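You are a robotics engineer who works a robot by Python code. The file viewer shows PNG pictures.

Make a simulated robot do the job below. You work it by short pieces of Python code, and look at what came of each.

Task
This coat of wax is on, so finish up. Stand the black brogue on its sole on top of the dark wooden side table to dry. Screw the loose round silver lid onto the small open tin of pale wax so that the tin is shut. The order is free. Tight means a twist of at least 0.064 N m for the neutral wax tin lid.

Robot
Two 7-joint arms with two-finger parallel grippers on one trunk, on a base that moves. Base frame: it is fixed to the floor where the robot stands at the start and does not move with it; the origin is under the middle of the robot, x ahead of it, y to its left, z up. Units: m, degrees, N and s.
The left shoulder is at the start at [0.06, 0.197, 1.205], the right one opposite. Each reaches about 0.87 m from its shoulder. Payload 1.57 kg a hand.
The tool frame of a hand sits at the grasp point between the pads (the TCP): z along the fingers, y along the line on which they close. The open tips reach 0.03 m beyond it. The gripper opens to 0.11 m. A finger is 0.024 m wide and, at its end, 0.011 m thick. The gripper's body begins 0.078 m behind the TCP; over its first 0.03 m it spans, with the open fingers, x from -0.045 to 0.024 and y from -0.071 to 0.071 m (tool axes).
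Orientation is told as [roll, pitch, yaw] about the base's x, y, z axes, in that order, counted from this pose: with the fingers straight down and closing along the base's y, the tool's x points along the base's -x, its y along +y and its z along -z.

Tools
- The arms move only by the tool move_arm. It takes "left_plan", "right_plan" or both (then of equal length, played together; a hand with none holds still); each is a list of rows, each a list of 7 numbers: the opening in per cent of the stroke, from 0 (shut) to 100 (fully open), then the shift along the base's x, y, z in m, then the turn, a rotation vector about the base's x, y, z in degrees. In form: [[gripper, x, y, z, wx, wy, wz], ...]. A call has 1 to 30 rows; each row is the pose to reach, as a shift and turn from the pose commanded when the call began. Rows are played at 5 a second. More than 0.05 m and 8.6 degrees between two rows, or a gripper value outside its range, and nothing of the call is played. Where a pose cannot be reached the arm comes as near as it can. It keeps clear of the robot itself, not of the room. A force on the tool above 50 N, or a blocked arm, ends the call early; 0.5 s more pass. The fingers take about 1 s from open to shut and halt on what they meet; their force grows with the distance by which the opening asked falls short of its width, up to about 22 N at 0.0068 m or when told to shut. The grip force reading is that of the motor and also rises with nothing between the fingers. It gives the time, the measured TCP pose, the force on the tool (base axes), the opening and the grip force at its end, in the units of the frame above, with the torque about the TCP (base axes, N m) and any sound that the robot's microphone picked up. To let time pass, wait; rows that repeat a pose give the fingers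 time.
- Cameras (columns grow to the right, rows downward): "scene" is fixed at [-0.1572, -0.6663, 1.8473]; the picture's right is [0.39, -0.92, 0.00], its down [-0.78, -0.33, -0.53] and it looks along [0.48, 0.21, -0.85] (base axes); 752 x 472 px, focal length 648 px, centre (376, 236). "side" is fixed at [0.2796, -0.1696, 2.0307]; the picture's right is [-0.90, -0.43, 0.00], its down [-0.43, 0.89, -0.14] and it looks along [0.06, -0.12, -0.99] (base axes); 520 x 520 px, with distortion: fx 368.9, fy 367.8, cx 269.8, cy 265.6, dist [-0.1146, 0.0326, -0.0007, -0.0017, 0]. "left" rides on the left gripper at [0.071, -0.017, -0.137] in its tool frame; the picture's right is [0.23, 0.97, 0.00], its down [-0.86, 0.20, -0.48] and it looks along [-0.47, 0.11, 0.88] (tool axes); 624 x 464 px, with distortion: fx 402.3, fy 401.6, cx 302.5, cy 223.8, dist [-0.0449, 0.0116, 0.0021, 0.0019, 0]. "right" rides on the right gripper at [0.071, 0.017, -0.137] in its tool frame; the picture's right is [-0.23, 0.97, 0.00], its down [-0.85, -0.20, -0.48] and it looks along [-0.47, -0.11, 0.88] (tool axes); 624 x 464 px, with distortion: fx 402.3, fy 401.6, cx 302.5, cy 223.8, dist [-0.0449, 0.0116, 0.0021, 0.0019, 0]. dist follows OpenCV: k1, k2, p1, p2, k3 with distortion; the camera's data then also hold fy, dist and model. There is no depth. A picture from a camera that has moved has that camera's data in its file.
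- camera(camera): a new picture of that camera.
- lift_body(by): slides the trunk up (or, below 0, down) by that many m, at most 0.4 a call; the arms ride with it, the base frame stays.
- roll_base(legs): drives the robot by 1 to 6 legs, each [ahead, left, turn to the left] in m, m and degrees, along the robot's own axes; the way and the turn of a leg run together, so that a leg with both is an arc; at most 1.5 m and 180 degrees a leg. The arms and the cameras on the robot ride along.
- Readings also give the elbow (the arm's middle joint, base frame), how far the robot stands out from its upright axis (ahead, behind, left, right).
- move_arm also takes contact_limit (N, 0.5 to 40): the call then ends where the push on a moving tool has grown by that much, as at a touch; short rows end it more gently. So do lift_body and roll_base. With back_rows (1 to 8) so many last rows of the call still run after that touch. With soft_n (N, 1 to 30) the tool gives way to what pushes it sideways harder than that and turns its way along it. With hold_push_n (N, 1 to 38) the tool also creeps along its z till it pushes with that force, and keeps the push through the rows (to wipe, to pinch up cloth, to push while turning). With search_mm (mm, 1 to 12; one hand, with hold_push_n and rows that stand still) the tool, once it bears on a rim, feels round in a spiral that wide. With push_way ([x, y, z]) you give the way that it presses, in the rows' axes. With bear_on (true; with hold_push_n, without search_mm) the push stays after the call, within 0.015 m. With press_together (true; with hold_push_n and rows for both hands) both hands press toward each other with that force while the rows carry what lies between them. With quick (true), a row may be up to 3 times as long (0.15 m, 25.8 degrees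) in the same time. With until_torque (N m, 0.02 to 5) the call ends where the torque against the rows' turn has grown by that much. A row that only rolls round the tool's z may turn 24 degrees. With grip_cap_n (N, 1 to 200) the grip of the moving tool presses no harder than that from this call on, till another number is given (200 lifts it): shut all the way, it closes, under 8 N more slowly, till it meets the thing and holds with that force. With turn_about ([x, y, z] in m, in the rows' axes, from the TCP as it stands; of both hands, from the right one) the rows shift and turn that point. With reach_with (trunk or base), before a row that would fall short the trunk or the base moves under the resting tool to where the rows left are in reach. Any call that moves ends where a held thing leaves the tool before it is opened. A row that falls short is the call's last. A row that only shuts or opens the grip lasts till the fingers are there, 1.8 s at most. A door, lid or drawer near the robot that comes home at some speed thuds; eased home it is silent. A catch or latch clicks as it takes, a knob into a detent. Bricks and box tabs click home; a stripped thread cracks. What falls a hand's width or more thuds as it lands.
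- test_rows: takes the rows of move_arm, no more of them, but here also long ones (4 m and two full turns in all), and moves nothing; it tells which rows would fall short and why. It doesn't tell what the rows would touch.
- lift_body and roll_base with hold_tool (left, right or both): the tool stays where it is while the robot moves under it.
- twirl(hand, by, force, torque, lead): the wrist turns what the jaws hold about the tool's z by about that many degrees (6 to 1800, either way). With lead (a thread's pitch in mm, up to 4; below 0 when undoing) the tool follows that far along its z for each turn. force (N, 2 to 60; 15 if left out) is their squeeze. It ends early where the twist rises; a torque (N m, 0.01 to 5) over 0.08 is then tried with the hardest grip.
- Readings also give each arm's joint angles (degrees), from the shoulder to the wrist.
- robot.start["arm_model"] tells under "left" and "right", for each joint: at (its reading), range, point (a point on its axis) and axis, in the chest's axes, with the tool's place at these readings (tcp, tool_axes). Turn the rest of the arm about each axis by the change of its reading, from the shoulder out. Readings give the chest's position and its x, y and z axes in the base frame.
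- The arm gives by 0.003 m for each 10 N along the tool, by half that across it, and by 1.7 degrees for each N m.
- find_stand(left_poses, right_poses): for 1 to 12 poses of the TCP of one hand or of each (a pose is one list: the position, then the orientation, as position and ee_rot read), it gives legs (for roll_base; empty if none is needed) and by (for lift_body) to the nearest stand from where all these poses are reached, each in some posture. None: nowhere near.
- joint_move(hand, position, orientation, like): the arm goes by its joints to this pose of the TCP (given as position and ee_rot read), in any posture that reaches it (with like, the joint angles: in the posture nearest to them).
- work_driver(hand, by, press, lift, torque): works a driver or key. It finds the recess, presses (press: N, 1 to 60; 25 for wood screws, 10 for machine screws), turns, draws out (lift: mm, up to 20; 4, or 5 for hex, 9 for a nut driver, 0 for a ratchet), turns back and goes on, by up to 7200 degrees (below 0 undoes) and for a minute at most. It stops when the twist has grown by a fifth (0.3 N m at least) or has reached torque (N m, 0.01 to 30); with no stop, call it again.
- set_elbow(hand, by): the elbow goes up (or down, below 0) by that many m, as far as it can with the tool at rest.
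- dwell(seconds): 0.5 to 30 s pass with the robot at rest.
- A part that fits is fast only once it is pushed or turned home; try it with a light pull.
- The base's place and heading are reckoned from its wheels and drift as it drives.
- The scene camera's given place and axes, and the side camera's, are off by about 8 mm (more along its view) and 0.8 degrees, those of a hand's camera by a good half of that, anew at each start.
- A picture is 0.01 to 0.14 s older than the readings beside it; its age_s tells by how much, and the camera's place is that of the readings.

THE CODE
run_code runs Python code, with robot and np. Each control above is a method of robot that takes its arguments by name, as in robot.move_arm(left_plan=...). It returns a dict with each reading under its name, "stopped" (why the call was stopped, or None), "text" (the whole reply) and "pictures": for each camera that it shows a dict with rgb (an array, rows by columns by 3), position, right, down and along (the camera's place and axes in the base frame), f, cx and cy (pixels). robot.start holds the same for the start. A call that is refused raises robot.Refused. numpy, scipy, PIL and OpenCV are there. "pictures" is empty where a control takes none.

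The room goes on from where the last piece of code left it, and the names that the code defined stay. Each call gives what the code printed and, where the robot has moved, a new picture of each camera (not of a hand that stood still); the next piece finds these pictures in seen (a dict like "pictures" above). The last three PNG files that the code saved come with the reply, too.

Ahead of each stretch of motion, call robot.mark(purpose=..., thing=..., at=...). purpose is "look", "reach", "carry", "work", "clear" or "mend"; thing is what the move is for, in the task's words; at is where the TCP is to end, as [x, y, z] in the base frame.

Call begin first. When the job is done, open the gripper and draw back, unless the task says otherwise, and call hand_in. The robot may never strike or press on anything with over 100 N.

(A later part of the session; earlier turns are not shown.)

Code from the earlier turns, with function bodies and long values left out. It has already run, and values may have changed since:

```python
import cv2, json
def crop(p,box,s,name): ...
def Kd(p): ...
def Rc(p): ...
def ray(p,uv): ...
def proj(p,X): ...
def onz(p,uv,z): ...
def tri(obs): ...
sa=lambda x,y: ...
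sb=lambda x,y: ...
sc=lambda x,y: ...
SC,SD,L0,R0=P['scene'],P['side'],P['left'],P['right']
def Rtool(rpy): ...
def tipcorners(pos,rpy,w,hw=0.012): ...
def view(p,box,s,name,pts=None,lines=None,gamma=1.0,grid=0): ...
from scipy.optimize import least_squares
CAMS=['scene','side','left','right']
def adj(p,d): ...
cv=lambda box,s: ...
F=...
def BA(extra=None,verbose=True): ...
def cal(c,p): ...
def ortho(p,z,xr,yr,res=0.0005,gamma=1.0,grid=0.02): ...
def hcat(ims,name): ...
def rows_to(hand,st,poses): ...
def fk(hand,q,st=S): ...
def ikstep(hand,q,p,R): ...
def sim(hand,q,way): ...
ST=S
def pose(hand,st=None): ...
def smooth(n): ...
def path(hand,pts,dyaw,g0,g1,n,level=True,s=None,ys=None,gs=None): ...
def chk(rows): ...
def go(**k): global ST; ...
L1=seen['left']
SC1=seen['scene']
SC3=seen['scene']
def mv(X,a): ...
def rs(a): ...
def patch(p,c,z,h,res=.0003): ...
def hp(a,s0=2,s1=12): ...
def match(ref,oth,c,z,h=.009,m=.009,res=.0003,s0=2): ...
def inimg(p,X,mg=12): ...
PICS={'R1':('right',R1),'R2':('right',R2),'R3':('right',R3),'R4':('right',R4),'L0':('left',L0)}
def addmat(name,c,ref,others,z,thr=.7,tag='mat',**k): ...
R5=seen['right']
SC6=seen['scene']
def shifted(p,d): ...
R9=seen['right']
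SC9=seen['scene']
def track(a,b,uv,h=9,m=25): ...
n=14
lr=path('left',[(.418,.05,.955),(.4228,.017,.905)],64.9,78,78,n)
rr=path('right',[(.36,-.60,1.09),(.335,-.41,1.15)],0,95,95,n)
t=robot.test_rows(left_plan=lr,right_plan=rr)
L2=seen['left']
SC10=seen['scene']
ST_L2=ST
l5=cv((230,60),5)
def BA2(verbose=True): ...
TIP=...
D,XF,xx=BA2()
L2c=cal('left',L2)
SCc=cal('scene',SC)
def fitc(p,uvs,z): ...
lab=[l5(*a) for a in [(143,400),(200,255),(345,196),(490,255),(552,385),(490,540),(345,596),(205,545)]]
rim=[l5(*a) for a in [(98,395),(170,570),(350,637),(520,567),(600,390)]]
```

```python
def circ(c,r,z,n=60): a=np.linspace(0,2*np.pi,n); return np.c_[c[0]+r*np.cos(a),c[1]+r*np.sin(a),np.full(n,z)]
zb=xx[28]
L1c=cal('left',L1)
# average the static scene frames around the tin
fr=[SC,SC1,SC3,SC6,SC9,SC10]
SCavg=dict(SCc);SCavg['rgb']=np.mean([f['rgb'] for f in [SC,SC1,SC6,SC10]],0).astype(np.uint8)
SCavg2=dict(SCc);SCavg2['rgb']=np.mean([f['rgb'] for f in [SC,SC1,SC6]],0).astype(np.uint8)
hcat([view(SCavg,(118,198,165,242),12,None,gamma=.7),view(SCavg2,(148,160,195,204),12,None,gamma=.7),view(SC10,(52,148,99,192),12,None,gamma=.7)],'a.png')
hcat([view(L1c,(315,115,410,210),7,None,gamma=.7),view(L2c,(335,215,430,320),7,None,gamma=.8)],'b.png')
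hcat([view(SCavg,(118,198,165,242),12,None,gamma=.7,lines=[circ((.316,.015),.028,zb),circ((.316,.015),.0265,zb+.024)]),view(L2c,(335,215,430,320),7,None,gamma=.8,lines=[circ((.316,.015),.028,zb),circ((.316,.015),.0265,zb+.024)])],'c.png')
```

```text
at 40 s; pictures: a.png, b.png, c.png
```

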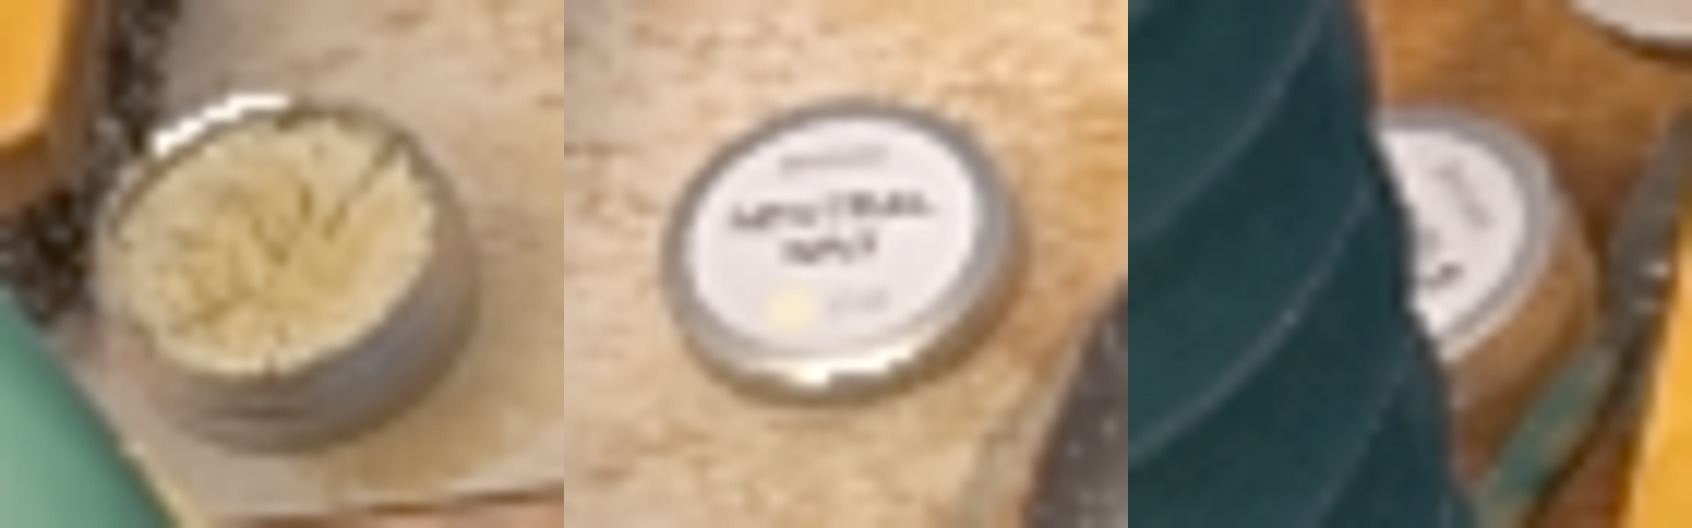

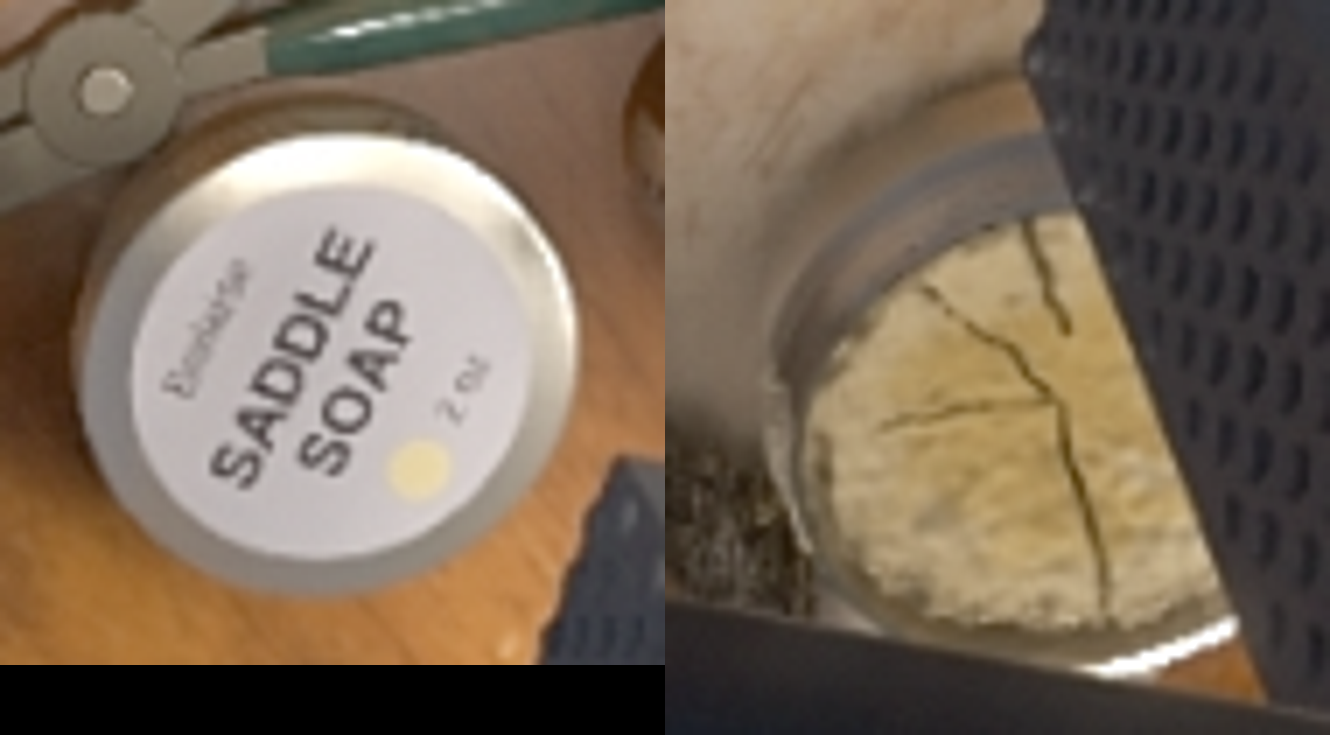

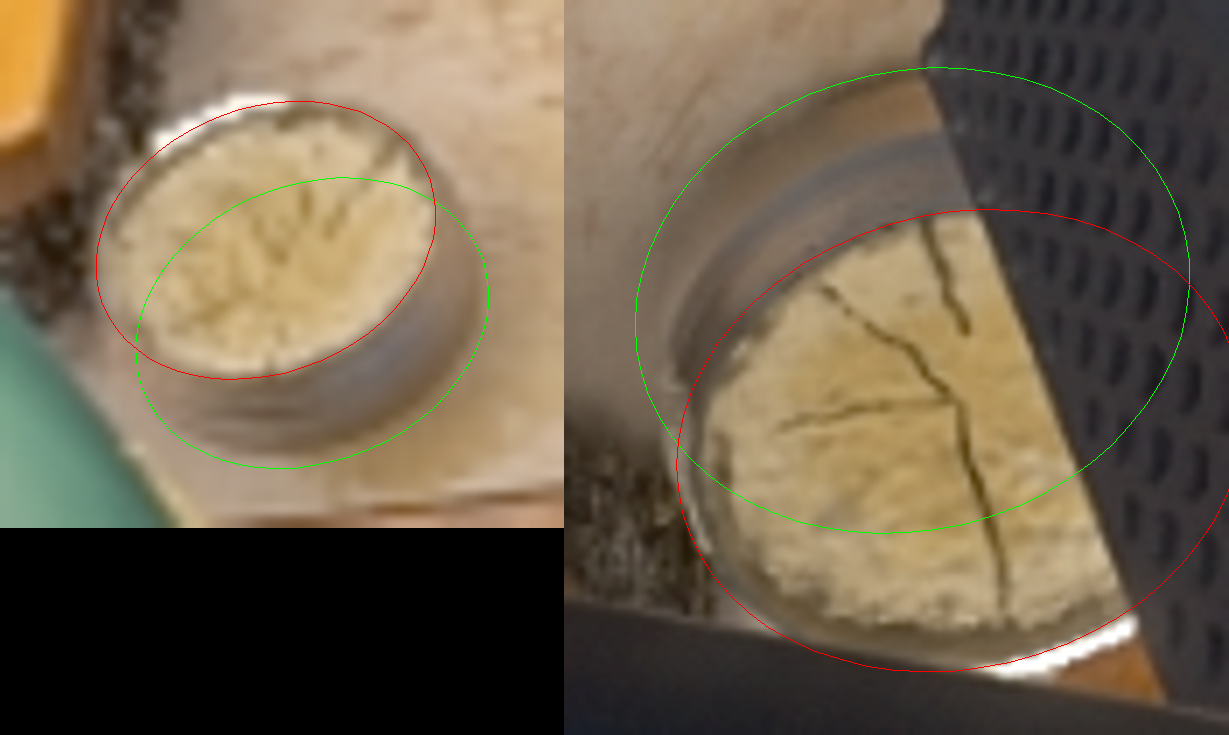

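```python
robot.mark(purpose='reach',thing='round silver lid',at=[.4235,.019,.831])
lr=path('left',[(.4235,.019,.839)],0.1,78,70,6)
go(left_plan=lr)
L3=robot.camera(camera='left')['pictures']['left'];ST_L3=ST
L3c=cal('left',L3)
view(L3c,(170,60,450,300),4,'a.png',gamma=.7,lines=[circ((.4235,.019),.0293,.807),circ((.4235,.019),.0237,.811)],pts=tipcorners(ST['left_position'],ST['left_ee_rot'],ST['left_width']))
```

```text
time: 42.4
left_position: [0.4233, 0.0188, 0.8392]
left_ee_rot: [-0.2, -0.2, 135.1]
left_contact_force: [-0.3, 0.0, 0.0]
left_wrist_torque: [0.01, 0.01, 0.0]
left_width: 0.0768
left_grasp_force: 0.1
left_joint angles: [3.7, 61.3, 36.2, 108.1, 114.5, -34.9, 31.7]
left_elbow: [0.3463, 0.1949, 1.3278]
right_position: [0.3348, -0.4119, 1.15]
right_ee_rot: [-0.1, -0.1, -6.4]
right_contact_force: [0.2, -0.2, -0.5]
right_wrist_torque: [-0.02, 0.02, -0.01]
right_width: 0.1045
right_grasp_force: 0.1
right_joint angles: [33.6, 3.8, -4.4, 114.7, 0.3, 61.1, -31.8]
right_elbow: [0.1051, -0.2294, 1.5157]
left joints allow a turn about the tool's z of: [210.0, -170.0]
trunk travel left (down, up): [-0.7, 0.29]
robot x, y, heading: [0.0024, 0.0016, 0.0]
stands out: [0.509, 0.31, 0.29, 0.48]
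chest position: [0.0015, -0.0015, 1.2045]
chest axes: [[1.0, 0.0, -0.002], [0.0, 1.0, 0.0011], [0.002, -0.0011, 1.0]]
at 42 s; pictures: scene, left, side, a.png
```

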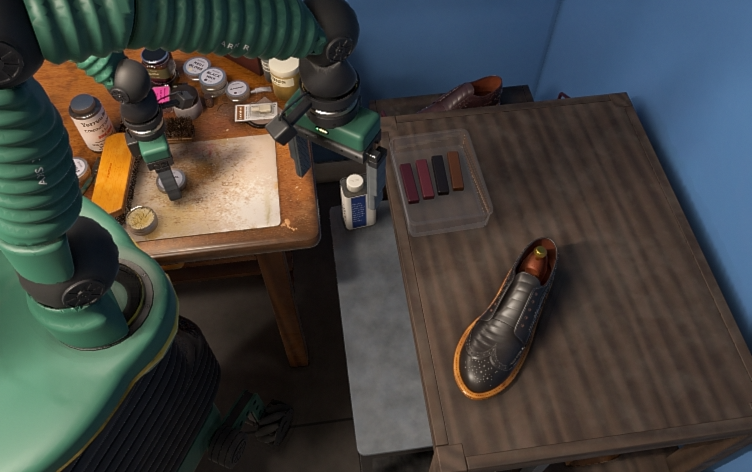

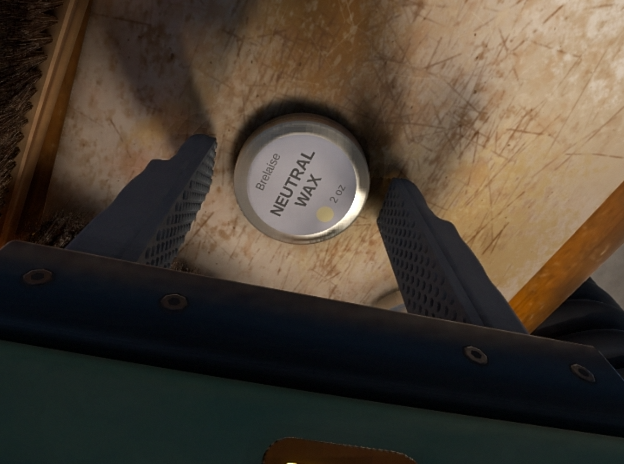

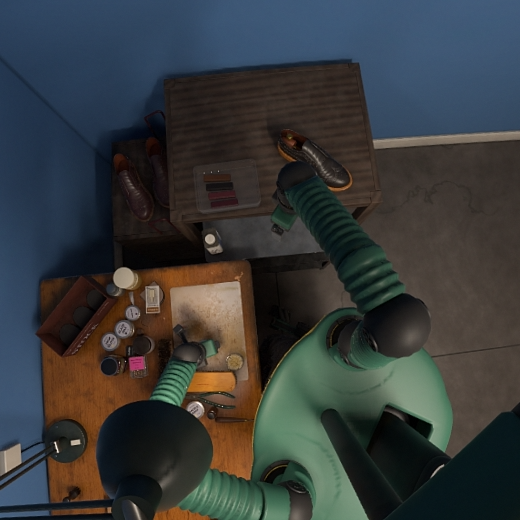

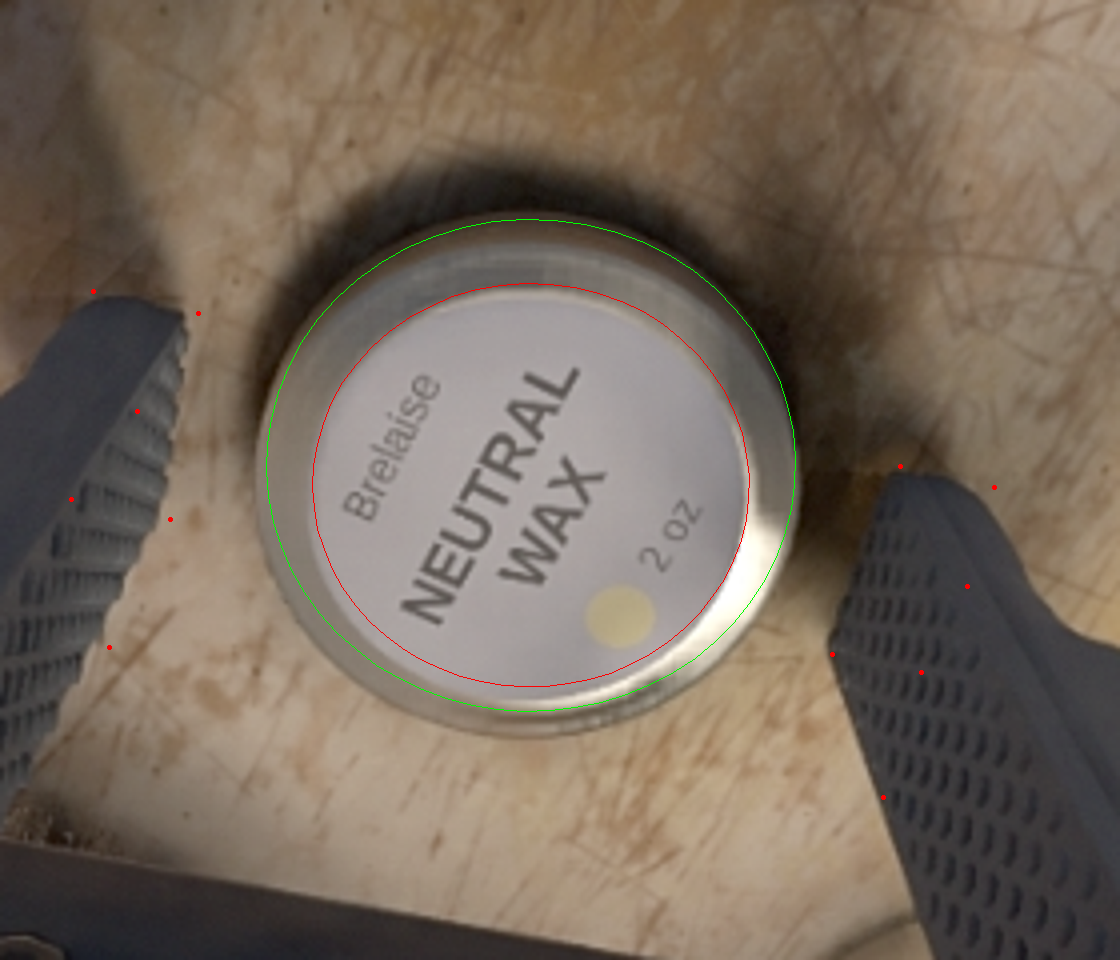

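```python
l4=cv((170,60),4)
print('dot',tri([(L2c,l5(437,513)),(L3c,l4(620,617))]))
lab3=[l4(*a) for a in [(308,490),(370,348),(528,298),(680,352),(741,490),(680,636),(528,695),(372,640)]]
for z in (.812,.815,.818): print(z,fitc(L2c,lab,z)[:2],fitc(L3c,lab3,z)[:2])
robot.mark(purpose='reach',thing='round silver lid',at=[.4235,.019,.834])
go(left_plan=[[70,0,0,-.002*(i+1),0,0,0] for i in range(6)],contact_limit=2.5)
```

```text
dot (array([0.4099, 0.0158, 0.8202]), [0.0005, 0.0005])
0.812 (array([0.4238, 0.0187]), np.float64(0.0237)) (array([0.4233, 0.02  ]), np.float64(0.0236))
0.815 (array([0.4245, 0.0182]), np.float64(0.0233)) (array([0.4244, 0.0193]), np.float64(0.0231))
0.818 (array([0.4252, 0.0178]), np.float64(0.023)) (array([0.4255, 0.0186]), np.float64(0.0227))
time: 43.8
left_position: [0.4234, 0.0195, 0.8364]
left_ee_rot: [-0.1, -0.2, 135.0]
left_contact_force: [0.3, 0.1, 1.2]
left_wrist_torque: [-0.04, 0.01, 0.02]
left_width: 0.0768
left_grasp_force: 0.0
left_joint angles: [3.5, 61.9, 35.9, 107.7, 114.2, -34.7, 31.7]
left_elbow: [0.347, 0.1948, 1.329]
right_position: [0.3349, -0.4119, 1.15]
right_ee_rot: [-0.1, -0.1, -6.4]
right_contact_force: [0.7, 0.5, 0.2]
right_wrist_torque: [0.02, -0.01, 0.01]
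right_width: 0.1045
right_grasp_force: 0.1
right_joint angles: [33.6, 3.8, -4.4, 114.7, 0.3, 61.1, -31.8]
right_elbow: [0.1065, -0.2303, 1.5117]
left joints allow a turn about the tool's z of: [210.0, -170.0]
trunk travel left (down, up): [-0.7, 0.29]
robot x, y, heading: [0.0024, 0.0016, 0.0]
stands out: [0.51, 0.31, 0.29, 0.48]
chest position: [0.0015, -0.0014, 1.2045]
chest axes: [[1.0, 0.0, -0.002], [0.0, 1.0, 0.001], [0.002, -0.001, 1.0]]
stopped in row 4 (left hand): the force on the tool changed by as much as was asked; the commanded pose now lies on the row's line, as far along as the tool got
at 44 s; pictures: scene, left, side
```

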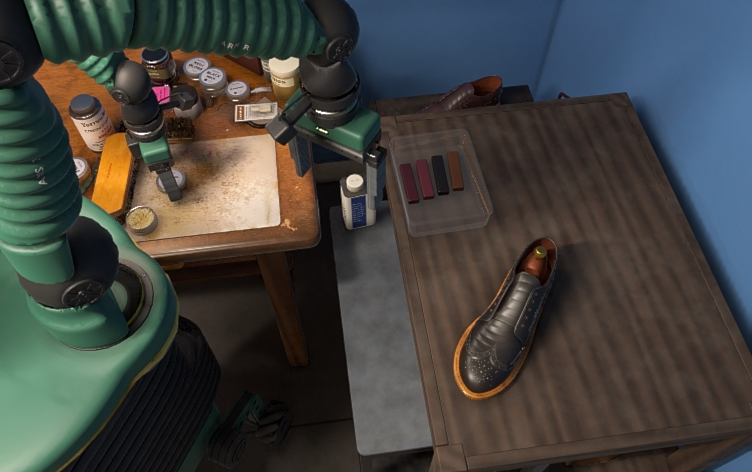

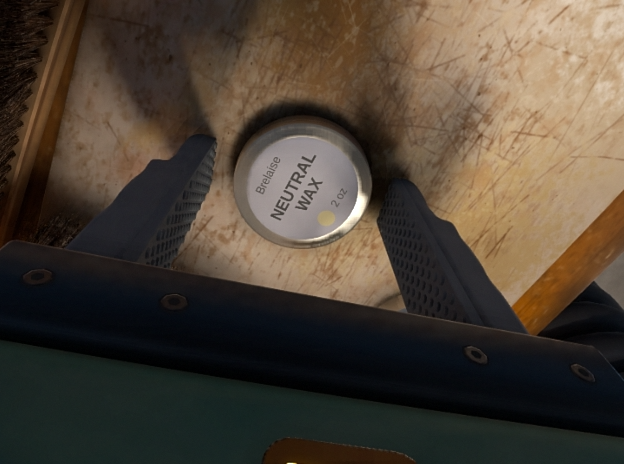

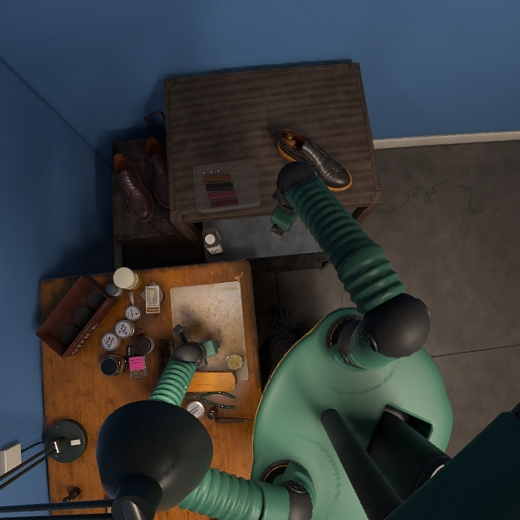

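```python
L4=seen['left'];ST_L4=ST
PICS.update({'L3':('left',L3),'L4':('left',L4)})
for k_ in list(F):
    if k_[0]=='n' and k_[1].isdigit(): F.pop(k_)
for i,c in enumerate([(.47,.0),(.48,.03),(.46,-.025),(.465,.06),(.49,.01)]):
    addmat('n%d'%i,c,'L2',['L0','R1','R9','L3'],.806,tag='bench',thr=.75)
for i,c in enumerate([(.42,-.05),(.40,-.08),(.44,-.04)]):
    addmat('n1%d'%i,c,'L2',['L3','L4'],.806,tag='bench',thr=.75)
addmat('lab0',(.434,.025),'L2',['L0','L3','L4'],.816,tag=None,h=.006,m=.005,s0=1.5,thr=.6)
import re
src='''
'''
def BA3(zmat=.8064):
    names=list(F); pics=[]
    for n in names:
        for c,p,uv in F[n][0]:
            if c in('left','right') and not any(p is q for q in pics): pics.append(p)
    pid=lambda p:next((i for i,q in enumerate(pics) if q is p),None)
    X0=[tri([(cal(c,p),uv) for c,p,uv in F[n][0]])[0] for n in names]; npc=len(pics); o=30+6*npc
    x0=np.r_[np.concatenate([D[c] for c in CAMS]),xx[24:30],np.zeros(6*npc),np.ravel(X0)]
    def res(x,lab=False):
        Dd={c:x[6*i:6*i+6] for i,c in enumerate(CAMS)}; hw,dg,tz,th=x[24:28]; pl={'bench':x[28],'side':x[29]}; E=x[30:o].reshape(-1,6); X=x[o:].reshape(-1,3)
        r=[];L=[];cache={}
        for c in CAMS:
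            sp,sr=(np.array([.006,.006,.012]),np.radians(.6)) if c in('scene','side') else (np.array([.003,.003,.005]),np.radians(.35))
            r+=list(Dd[c][:3]/sp)+list(Dd[c][3:]/sr)
        r+=[(hw-.012)/.002,dg/.002,(tz-.03)/.001,(th-.008)/.003]
        r+=list((E/np.r_[[.0006]*3,[np.radians(.1)]*3]).ravel())
        for n,Xn in zip(names,X):
            for c,p,uv in F[n][0]:
                if id(p) not in cache:
                    i=pid(p); cache[id(p)]=adj(p,Dd[c]+(E[i] if i is not None else 0))
                e=proj(cache[id(p)],Xn)[0]-uv; r+=list(e/(.3 if n[-1].isdigit() and n[0] in 'mnl' else .9)); L.append((n,c,e.round(1)))
            if F[n][1]: r.append((Xn[2]-pl[F[n][1]])/(.0002 if n[0] in 'mn' else .001))
        for c,p,uv,(pos,R,w),(sx,sy,o_) in TIP:
            e=proj(adj(p,Dd[c]),pos+R@np.array([sx*hw,sy*(w/2+dg+o_*th),tz]))[0]-uv; r+=list(e/(1. if c in('scene','side') else 2.)); L.append(('tip',c,e.round(1)))
        r.append((pl['side']-pl['bench']-.045)/.002); r+=[(pl['bench']-zmat)/.001]*3
        return L if lab else np.array(r)
    s=least_squares(res,x0,x_scale=.01,loss='soft_l1',f_scale=2,max_nfev=25)
    x=s.x; Dd={c:x[6*i:6*i+6] for i,c in enumerate(CAMS)}; sd=np.sqrt(np.diag(np.linalg.inv(s.jac.T@s.jac)))
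    for c in CAMS: print(c,Dd[c][:3],np.degrees(Dd[c][3:]))
    print('tip',x[24:28],'planes',x[28:30],sd[28:30])
    for i,n in enumerate(names):
        if n in('lid','tin') or n[:3]=='lab': print(n,x[o+3*i:o+3+3*i],sd[o+3*i:o+3+3*i])
    print([(a,b,e.tolist()) for a,b,e in res(x,True) if np.abs(e).max()>1.5])
    return Dd,dict(zip(names,x[o:].reshape(-1,3))),x
D,XF,xx=BA3()
L2c,L3c,L4c=[cal('left',p) for p in (L2,L3,L4)];SCc=cal('scene',SC);SDc=cal('side',SD)
for z in (.815,.817,.819): print(z,fitc(L2c,lab,z)[:2],fitc(L3c,lab3,z)[:2])
```

```text
n0  L0 0.95 [ 0.2 -0.8] R1 0.93 [-2.1 -0.9] R9 0.93 [-1.4 -0. ] L3 0.89 [-0.   0.9]
n1  L0 0.96 [ 0.3 -0.4] R1 0.94 [-1.9 -0.8] R9 0.95 [-1.2  0. ] L3 0.46 [-0.1  0.9]
n2  L0 0.90 [ 0.1 -1.1] R1 0.89 [-2.1 -1.1] R9 0.90 [-1.5 -0.1] L3 0.87 [-0.2  1. ]
n3  L0 0.69 [ 0.4 -0.9] L3 0.52 [7.5 1.6]
n4  L0 0.93 [ 0.5 -0.8] R1 0.91 [-1.9 -1. ] R9 0.93 [-1.3 -0.1] L3 0.67 [-0.3  1.2]
n10  L3 0.91 [-0.3  1.1] L4 0.90 [-1.1  0.7]
n11  L3 0.93 [-0.3  1. ] L4 0.93 [-1.   0.8]
n12  L3 0.89 [-0.2  0.9] L4 0.89 [-1.2  0.4]
lab0  L0 0.95 [-0.1 -0.5] L3 0.97 [-0.2  1.1] L4 0.96 [-1.  0.]
scene [ 0.008  -0.0104  0.0074] [ 0.5047 -0.0151  0.462 ]
side [0.0013 0.0014 0.0036] [-0.2075  0.1693  0.7508]
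left [-0.0004  0.0051  0.0016] [0.166  0.1851 0.1709]
right [-0.0013  0.0029  0.0054] [-0.1845  0.4547 -0.0651]
tip [0.0109 0.001  0.028  0.0076] planes [0.8059 0.8507] [0.0006 0.002 ]
lid [0.4238 0.0183 0.815 ] [0.0009 0.0008 0.0029]
tin [0.3165 0.0136 0.828 ] [0.0028 0.0038 0.0065]
lab0 [0.4326 0.0258 0.8163] [0.0005 0.0005 0.0013]
[('matc', 'right', [0.4, -1.6]), ('tip', 'left', [0.1, -1.6]), ('tip', 'left', [-2.1, -2.2]), ('tip', 'left', [-2.0, -1.3]), ('tip', 'right', [-0.1, -2.1]), ('tip', 'right', [1.1, -1.8]), ('tip', 'left', [-0.7, 3.5]), ('tip', 'left', [0.1, 3.6])]
0.815 (array([0.4239, 0.0185]), np.float64(0.0237)) (array([0.4233, 0.0196]), np.float64(0.0237))
0.817 (array([0.4244, 0.0182]), np.float64(0.0235)) (array([0.4241, 0.0192]), np.float64(0.0234))
0.819 (array([0.4249, 0.0178]), np.float64(0.0233)) (array([0.4248, 0.0187]), np.float64(0.0231))
at 44 s; pictures: none, as the robot has not moved
```

```python
robot.mark(purpose='reach',thing='round silver lid',at=[.4237,.0193,.8376])
go(left_plan=[[70,.0003,-.0002,.0012,0,0,0],[0,.0003,-.0002,.0012,0,0,0],[0,.0003,-.0002,.0012,0,0,0]])
L5=robot.camera(camera='left')['pictures']['left'];ST_L5=ST
if .052<ST['left_width']<.063:
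    robot.mark(purpose='carry',thing='round silver lid',at=[.3165,.015,.858])
    lr=path('left',[(.415,.019,.875),(.365,.017,.903),(.3165,.0148,.903)],0,0,0,11)
    print(chk(lr)); go(left_plan=lr)
```

```text
time: 45.2
left_position: [0.4262, 0.0176, 0.8363]
left_ee_rot: [-0.3, -0.3, 134.9]
left_contact_force: [0.7, 0.2, 1.2]
left_mean force: [-0.05, 0.41, 0.0]
left_wrist_torque: [0.02, 0.02, 0.01]
left_width: 0.0582
left_grasp_force: 21.9
left_joint angles: [3.3, 61.6, 35.9, 107.9, 114.0, -34.7, 32.1]
left_elbow: [0.3485, 0.1936, 1.3288]
right_position: [0.3347, -0.4119, 1.1501]
right_ee_rot: [-0.1, -0.2, -6.4]
right_contact_force: [0.0, 0.3, -0.5]
right_mean force: [-0.02, 0.14, -0.04]
right_wrist_torque: [-0.03, -0.05, 0.05]
right_width: 0.1045
right_grasp_force: 0.0
right_joint angles: [33.6, 3.8, -4.4, 114.7, 0.3, 61.1, -31.8]
right_elbow: [0.1046, -0.2275, 1.513]
left joints allow a turn about the tool's z of: [210.0, -170.0]
trunk travel left (down, up): [-0.7, 0.29]
robot x, y, heading: [0.0024, 0.0016, 0.0]
stands out: [0.509, 0.31, 0.29, 0.48]
chest position: [0.0014, -0.0015, 1.2045]
chest axes: [[1.0, 0.0, -0.0019], [0.0, 1.0, 0.0011], [0.0019, -0.0011, 1.0]]
(11, np.float64(0.0227), np.float64(0.06))
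time: 48.4
left_position: [0.3219, 0.0153, 0.9014]
left_ee_rot: [0.1, -0.2, 135.0]
left_contact_force: [-0.3, -1.5, 0.2]
left_wrist_torque: [0.16, -0.06, -0.02]
left_width: 0.0582
left_grasp_force: 22.1
left_joint angles: [4.8, 46.1, 43.3, 130.6, 110.6, -31.9, 49.5]
left_elbow: [0.3024, 0.1915, 1.4025]
right_position: [0.335, -0.4131, 1.1505]
right_ee_rot: [-0.1, -0.2, -6.4]
right_contact_force: [1.4, -0.4, 0.3]
right_wrist_torque: [0.11, 0.03, -0.04]
right_width: 0.1045
right_grasp_force: 0.0
right_joint angles: [33.7, 4.1, -4.5, 114.7, 0.4, 60.9, -32.0]
right_elbow: [0.1057, -0.2335, 1.5157]
left joints allow a turn about the tool's z of: [220.0, -160.0]
the left forearm leant on something, up to 53 N
trunk travel left (down, up): [-0.701, 0.289]
robot x, y, heading: [-0.0006, 0.0011, 0.2]
stands out: [0.409, 0.31, 0.29, 0.481]
chest position: [0.0014, -0.0007, 1.206]
chest axes: [[1.0, -0.0003, -0.0012], [0.0003, 1.0, 0.0004], [0.0012, -0.0004, 1.0]]
hardest press of base, trunk or arm so far: 48 N
stops so far: 1
stopped in row 11 (left hand): the arm was blocked (forearm on something outside); the commanded pose is now the measured one
at 48 s; hardest press of base, trunk or arm so far: 48 N; pictures: scene, left, side
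```

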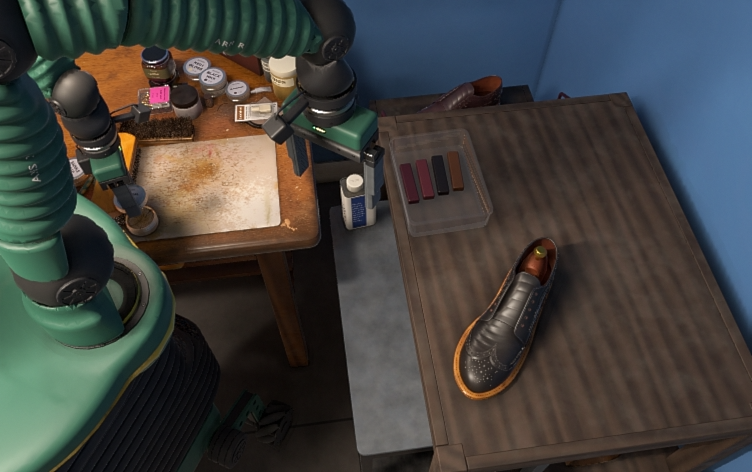

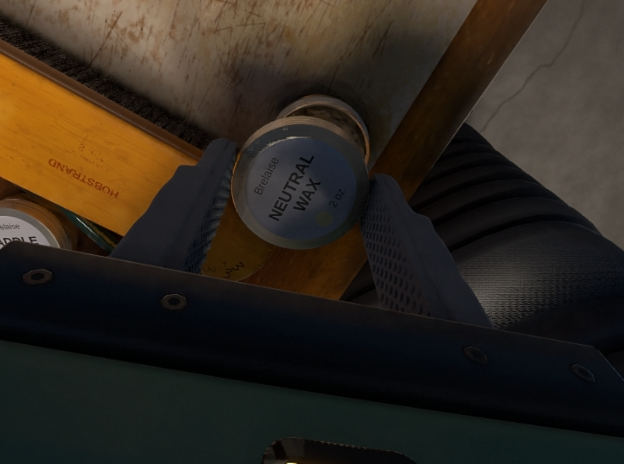

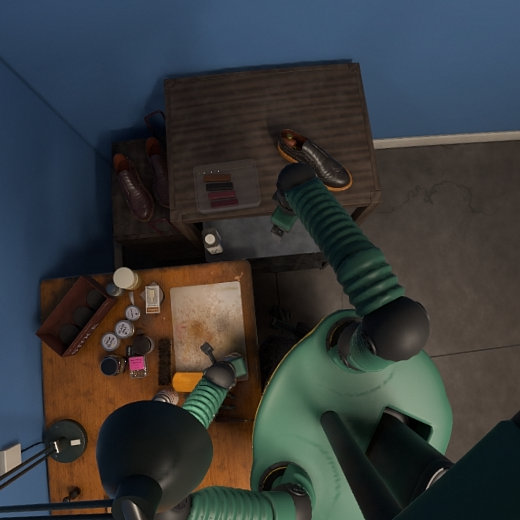

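```python
SDn=seen['side'];L6=seen['left'];ST_L6=ST
g=lambda p:cv2.cvtColor(p['rgb'],cv2.COLOR_RGB2GRAY).astype(np.float32)
for uv in [(66,440),(104,440),(200,425),(128,500),(40,506)]: print(uv,track(SD,SDn,uv,h=7,m=5))
hcat([view(SD,(0,380,260,520),3,None,gamma=.6),view(SDn,(0,380,260,520),3,None,gamma=.6)],'a.png')
robot.mark(purpose='mend',thing='left elbow, away from the lamp',at=ST['left_position'])
ST=robot.set_elbow(hand='left',by=-.11);print(ST['text'])
```

```text
(66, 440) ((0, 0), 1.0)
(104, 440) ((0, 0), 0.99)
(200, 425) ((0, 0), 0.9)
(128, 500) ((0, 0), 1.0)
(40, 506) ((0, 0), 1.0)
time: 49.8
left_position: [0.3241, 0.0178, 0.9012]
left_ee_rot: [0.1, -0.1, 135.1]
left_contact_force: [0.1, -0.4, 0.4]
left_wrist_torque: [0.0, 0.02, -0.02]
left_width: 0.0582
left_grasp_force: 22.3
left_joint angles: [25.0, 72.2, 68.4, 130.6, 90.4, -62.3, 57.2]
left_elbow: [0.346, 0.2911, 1.2908]
right_position: [0.3358, -0.41, 1.1508]
right_ee_rot: [-0.1, -0.2, -6.4]
right_contact_force: [-0.2, -0.2, -0.1]
right_wrist_torque: [0.0, -0.02, 0.01]
right_width: 0.1045
right_grasp_force: 0.1
right_joint angles: [33.6, 4.0, -4.4, 115.0, 0.3, 60.7, -31.8]
right_elbow: [0.1076, -0.2281, 1.5161]
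the left forearm leant on something, up to 16 N
trunk travel left (down, up): [-0.701, 0.289]
robot x, y, heading: [-0.0024, 0.0024, 0.0]
stands out: [0.413, 0.31, 0.364, 0.48]
chest position: [0.0022, -0.0007, 1.2062]
chest axes: [[1.0, 0.0, -0.0017], [0.0, 1.0, 0.0006], [0.0017, -0.0006, 1.0]]
hardest press of base, trunk or arm so far: 48 N
stops so far: 1
at 50 s; hardest press of base, trunk or arm so far: 48 N; pictures: scene, side, a.png
```

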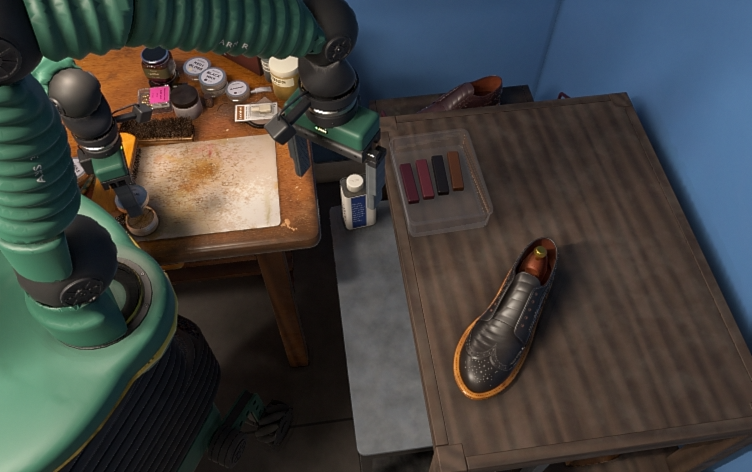

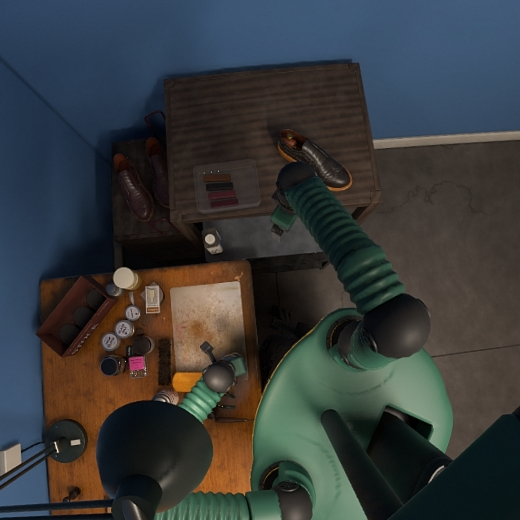

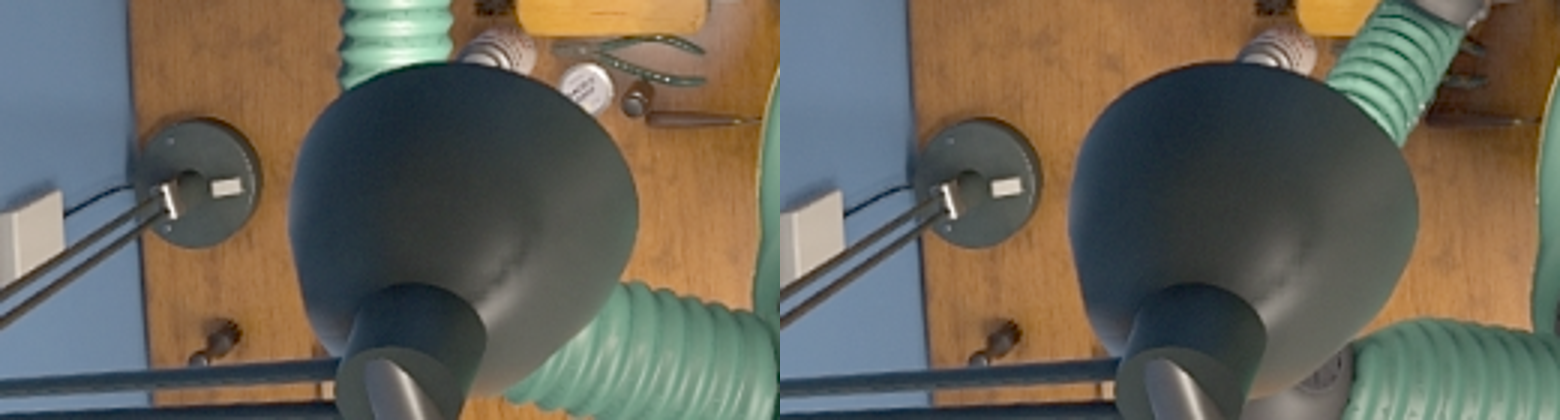

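```python
fs=[robot.camera(camera='left')['pictures']['left'] for _ in range(4)]
L7=dict(fs[-1]);L7['rgb']=np.mean([f['rgb'] for f in fs],0).astype(np.uint8);ST_L7=ST
L7c=cal('left',L7);L5c=cal('left',L5)
print(L7['position'],L5['position'])
view(L7c,(215,75,395,265),6,'a.png',gamma=.5)
view(L5c,(215,75,395,265),6,'b.png',gamma=.6)
hcat([ortho(L7c,.806,(.27,.43),(-.08,.08),res=.0003,gamma=.6),ortho(L2c,.806,(.27,.43),(-.08,.08),res=.0003,gamma=.6)],'c.png')
for c in [(.375,.0),(.37,-.03),(.385,.02),(.365,.03)]:
    print(c,match(L2c,L7c,np.array(c),.806)[1:])
```

```text
[ 0.385  -0.0211  1.037 ] [ 0.4867 -0.0223  0.9733]
(0.375, 0.0) (0.9311455488204956, array([-0.0028,  0.    ]))
(0.37, -0.03) (0.16267037391662598, array([-0.009,  0.009]))
(0.385, 0.02) (0.517855703830719, array([0.0081, 0.009 ]))
(0.365, 0.03) (0.8087642192840576, array([-0.0029,  0.0002]))
at 50 s; hardest press of base, trunk or arm so far: 48 N; pictures: a.png, b.png, c.png
```

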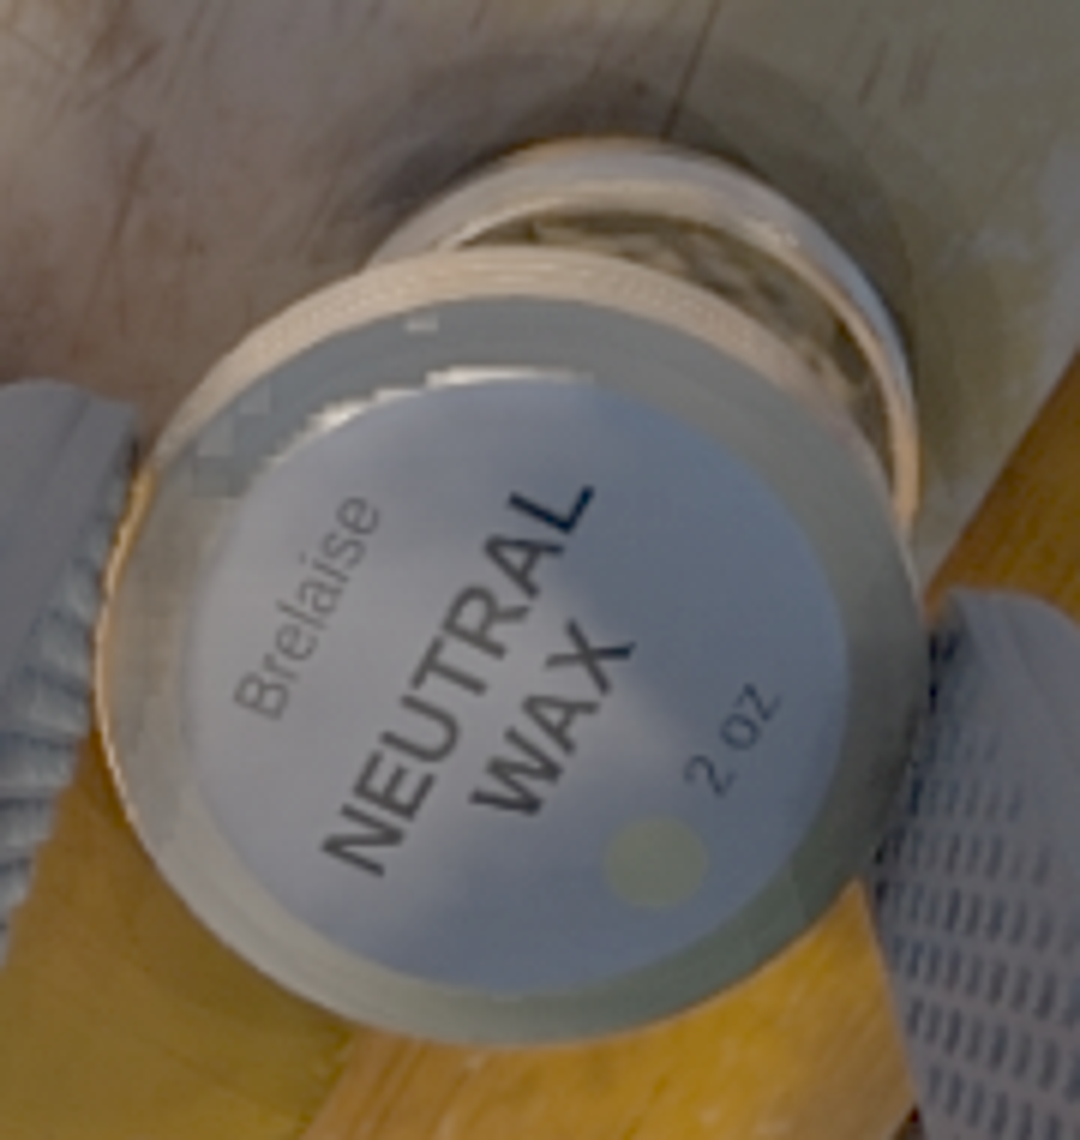

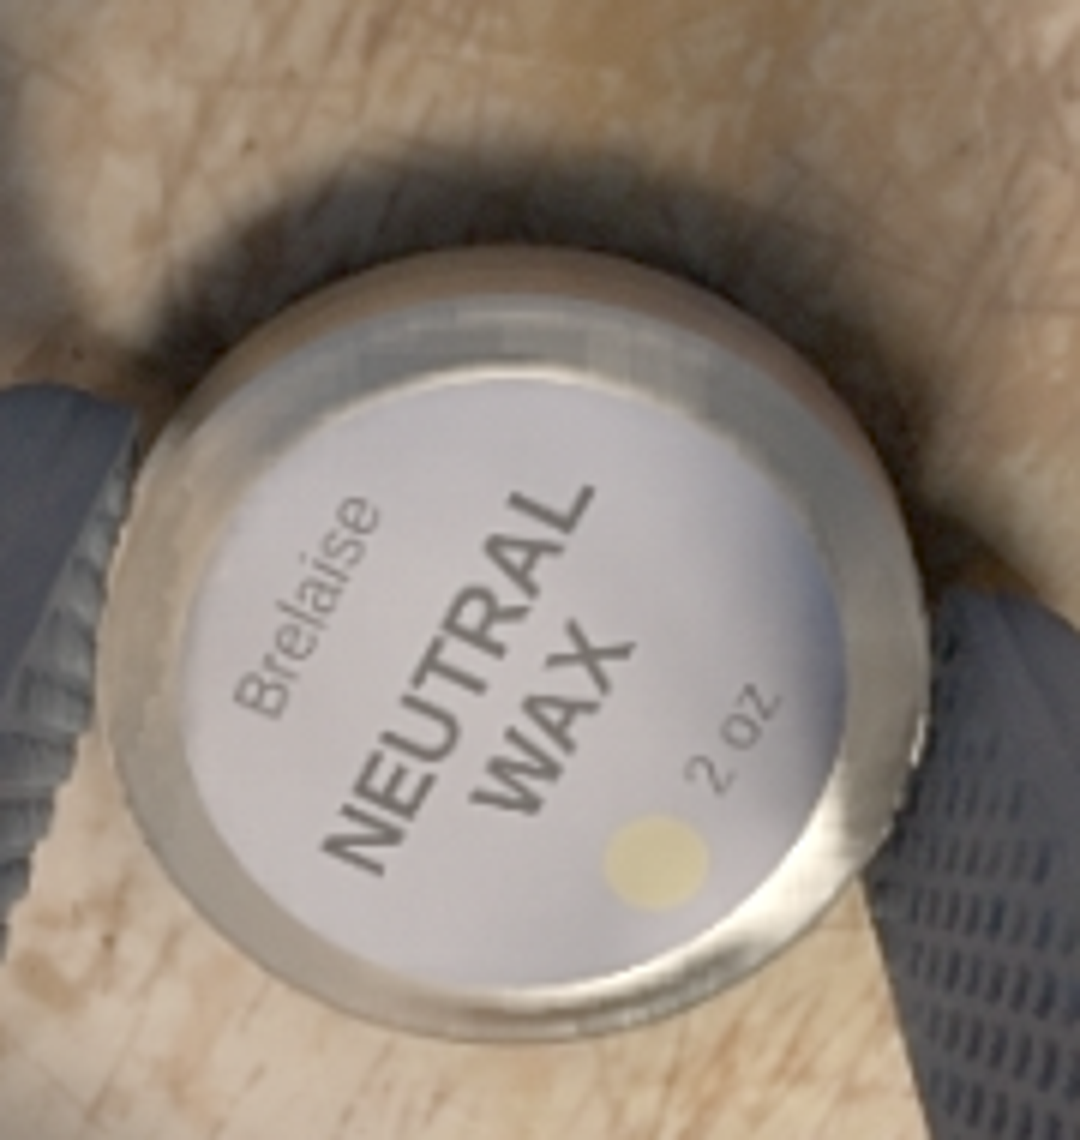

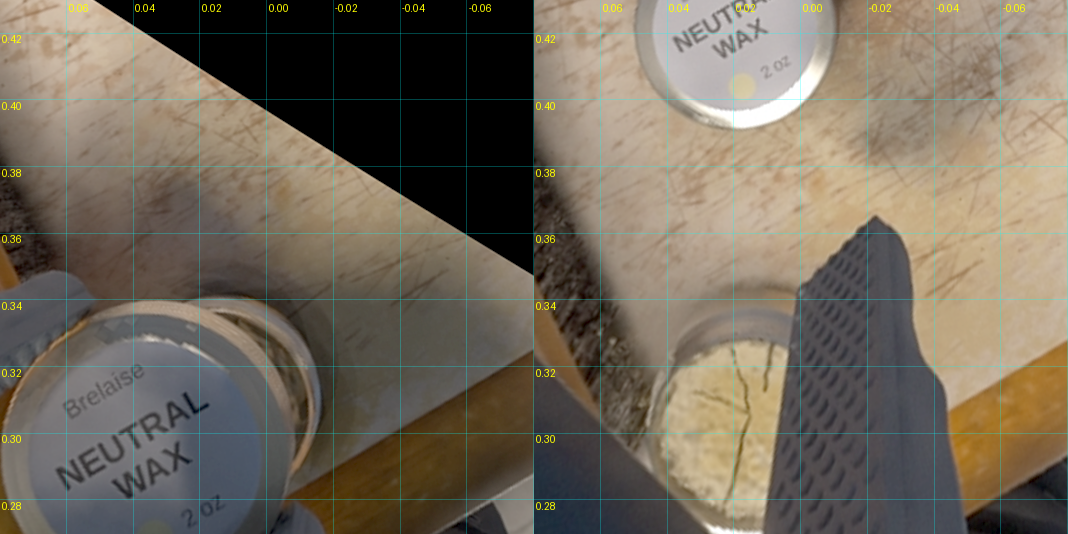

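```python
l6=cv((215,75),6); l7=cv((335,215),7)
in7=[l6(*a) for a in [(465,243),(540,214),(610,207),(700,225),(780,266),(840,322),(880,392),(895,470)]]
in2=[l7(a-665,b) for a,b in [(835,345),(880,298),(950,250),(1030,218),(1072,210)]]
mid2=[l7(a-665,b) for a,b in [(788,430),(793,495),(810,548),(1100,672),(1170,652),(1230,627)]]
L2s=dict(L2c);L2s['position']=L2c['position']+np.array([-.0028,.0001,0])
def rs(a):
    c=a[:2];z=a[2];r=a[3]
    return np.r_[[np.linalg.norm(onz(L7c,u,z)[:2]-c)-r for u in in7],[np.linalg.norm(onz(L2s,u,z)[:2]-c)-r for u in in2],[np.linalg.norm(onz(L2s,u,z)[:2]-c)-r-.0012 for u in mid2]]
s=least_squares(rs,[.314,.014,.83,.026],x_scale=.01);print(s.x,(s.fun*1000).round(1));TIN=s.x
lab5=[l6(*a) for a in [(184,690),(285,465),(520,378),(750,465),(846,685),(750,905),(515,992),(280,905)]]
for z in (.8155,.8165,.8175):
    c,r,_=fitc(L5c,lab5,z);print(z,c,r,c-np.array(ST_L5['left_position'][:2]))
sil=[l6(*a) for a in [(97,680),(130,820),(240,965),(400,1035),(520,1047),(700,1012),(850,890),(930,700)]]
bot=[l6(*a) for a in [(220,395),(350,280),(520,243),(700,282),(830,385)]]
print('shoulder',fitc(L5c,sil,.8135)[:2],'bottom',fitc(L5c,bot,.8064)[:2])
hcat([view(L7c,(215,75,395,265),4,None,gamma=.5,lines=[circ(TIN,TIN[3],TIN[2]),circ(TIN,.028,.808)]),view(L2s,(335,215,430,320),7,None,gamma=.7,lines=[circ(TIN,TIN[3],TIN[2]),circ(TIN,.028,.808)])],'a.png')
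```

```text
[0.3149 0.0129 0.8299 0.0258] [ 0.2  0.2  0.1 -0.3 -0.4 -0.2  0.1  0.2  0.3 -0.1 -0.1  0.1  0.2  0.1 -0.3 -0.3  0.2 -0.1  0.2]
0.8155 [0.4233 0.0192] 0.024 [-0.0029  0.0016]
0.8165 [0.4236 0.019 ] 0.0238 [-0.0026  0.0014]
0.8175 [0.424  0.0187] 0.0237 [-0.0022  0.0011]
shoulder (array([0.4232, 0.0196]), np.float64(0.0303)) bottom (array([0.4258, 0.0167]), np.float64(0.0277))
at 50 s; hardest press of base, trunk or arm so far: 48 N; pictures: a.png
```

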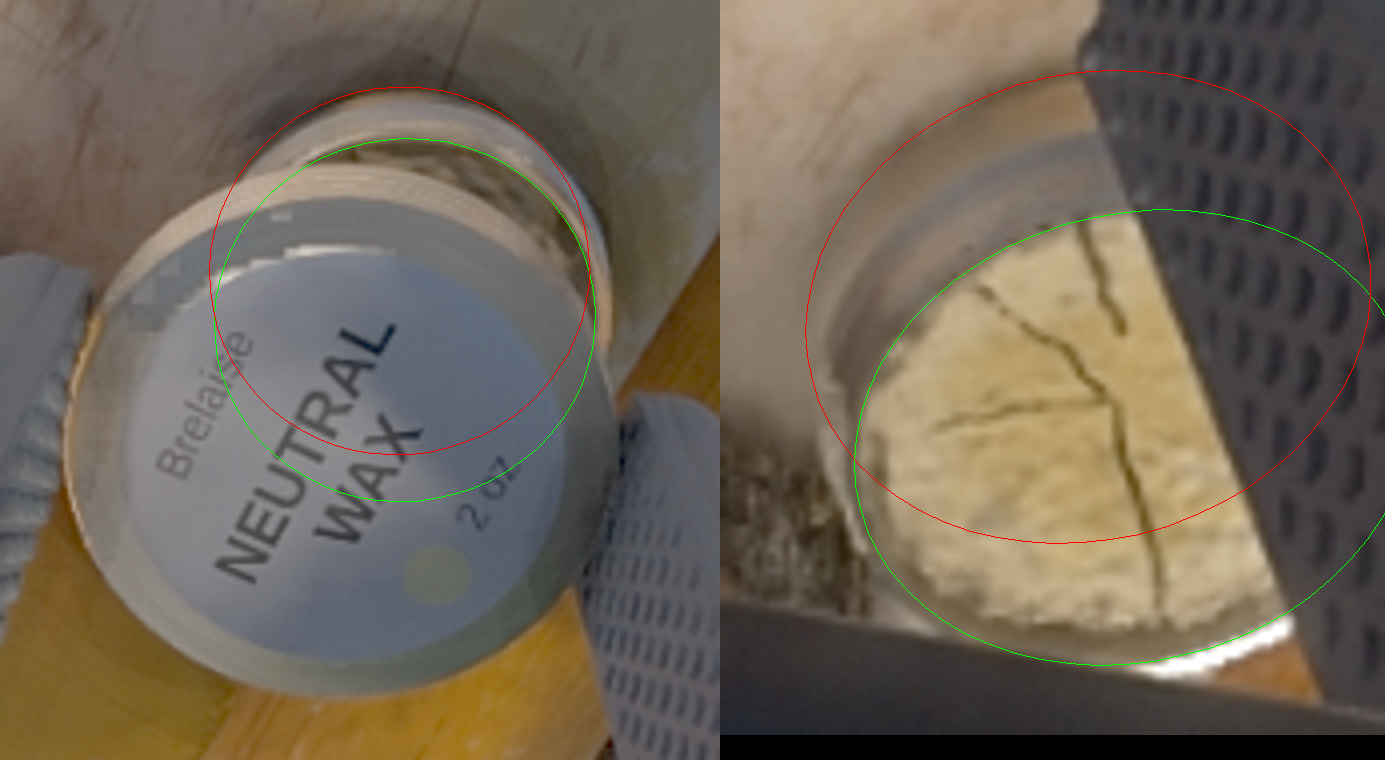

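```python
off=np.array([-.0026,.0014])
tgt=np.r_[TIN[:2]-off,.865]
robot.mark(purpose='carry',thing='round silver lid',at=[tgt[0],tgt[1],.856])
lr=path('left',[tgt+[0,0,.015],tgt],0,0,0,6)
go(left_plan=lr)
fs=[robot.camera(camera='left')['pictures']['left'] for _ in range(3)]
L8=dict(fs[-1]);L8['rgb']=np.mean([f['rgb'] for f in fs],0).astype(np.uint8);ST_L8=ST;L8c=cal('left',L8)
for c in [(.375,.0),(.365,.03),(.37,.015),(.36,-.02)]:
    print(c,match(L7c,L8c,np.array(c),.8064,m=.005)[1:])
hcat([view(L8c,(215,75,395,265),4,None,gamma=.5),view(L8c,(215,75,395,265),4,None,gamma=.5,lines=[circ(TIN,TIN[3]+.0017,TIN[2]),circ(TIN,.027,.808)])],'a.png')
```

```text
time: 51.3
left_position: [0.3166, 0.0105, 0.8649]
left_ee_rot: [0.2, -0.2, 135.0]
left_contact_force: [0.2, 0.8, 0.0]
left_wrist_torque: [0.05, -0.01, 0.02]
left_width: 0.0582
left_grasp_force: 22.2
left_joint angles: [21.2, 75.8, 62.9, 129.2, 84.3, -60.1, 61.0]
left_elbow: [0.357, 0.2775, 1.2654]
right_position: [0.3361, -0.4103, 1.1507]
right_ee_rot: [-0.1, -0.2, -6.4]
right_contact_force: [0.6, -0.3, -0.7]
right_wrist_torque: [-0.02, -0.05, -0.01]
right_width: 0.1045
right_grasp_force: 0.0
right_joint angles: [33.6, 4.0, -4.4, 115.0, 0.3, 60.7, -31.8]
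right_elbow: [0.1076, -0.2281, 1.5161]
left joints allow a turn about the tool's z of: [230.0, -110.0]
trunk travel left (down, up): [-0.701, 0.289]
robot x, y, heading: [-0.0024, 0.0024, 0.0]
stands out: [0.417, 0.31, 0.35, 0.48]
chest position: [0.0024, -0.0011, 1.2062]
chest axes: [[1.0, 0.0, -0.0019], [0.0, 1.0, 0.0009], [0.0019, -0.0009, 1.0]]
hardest press of base, trunk or arm so far: 48 N
stops so far: 1
(0.375, 0.0) (0.8568220734596252, array([0.0017, 0.0002]))
(0.365, 0.03) (0.7162091732025146, array([0.0016, 0.0005]))
(0.37, 0.015) (0.6976595520973206, array([0.0015, 0.0006]))
(0.36, -0.02) (0.6204919815063477, array([0.0015, 0.0002]))
at 51 s; hardest press of base, trunk or arm so far: 48 N; pictures: scene, left, side, a.png
```

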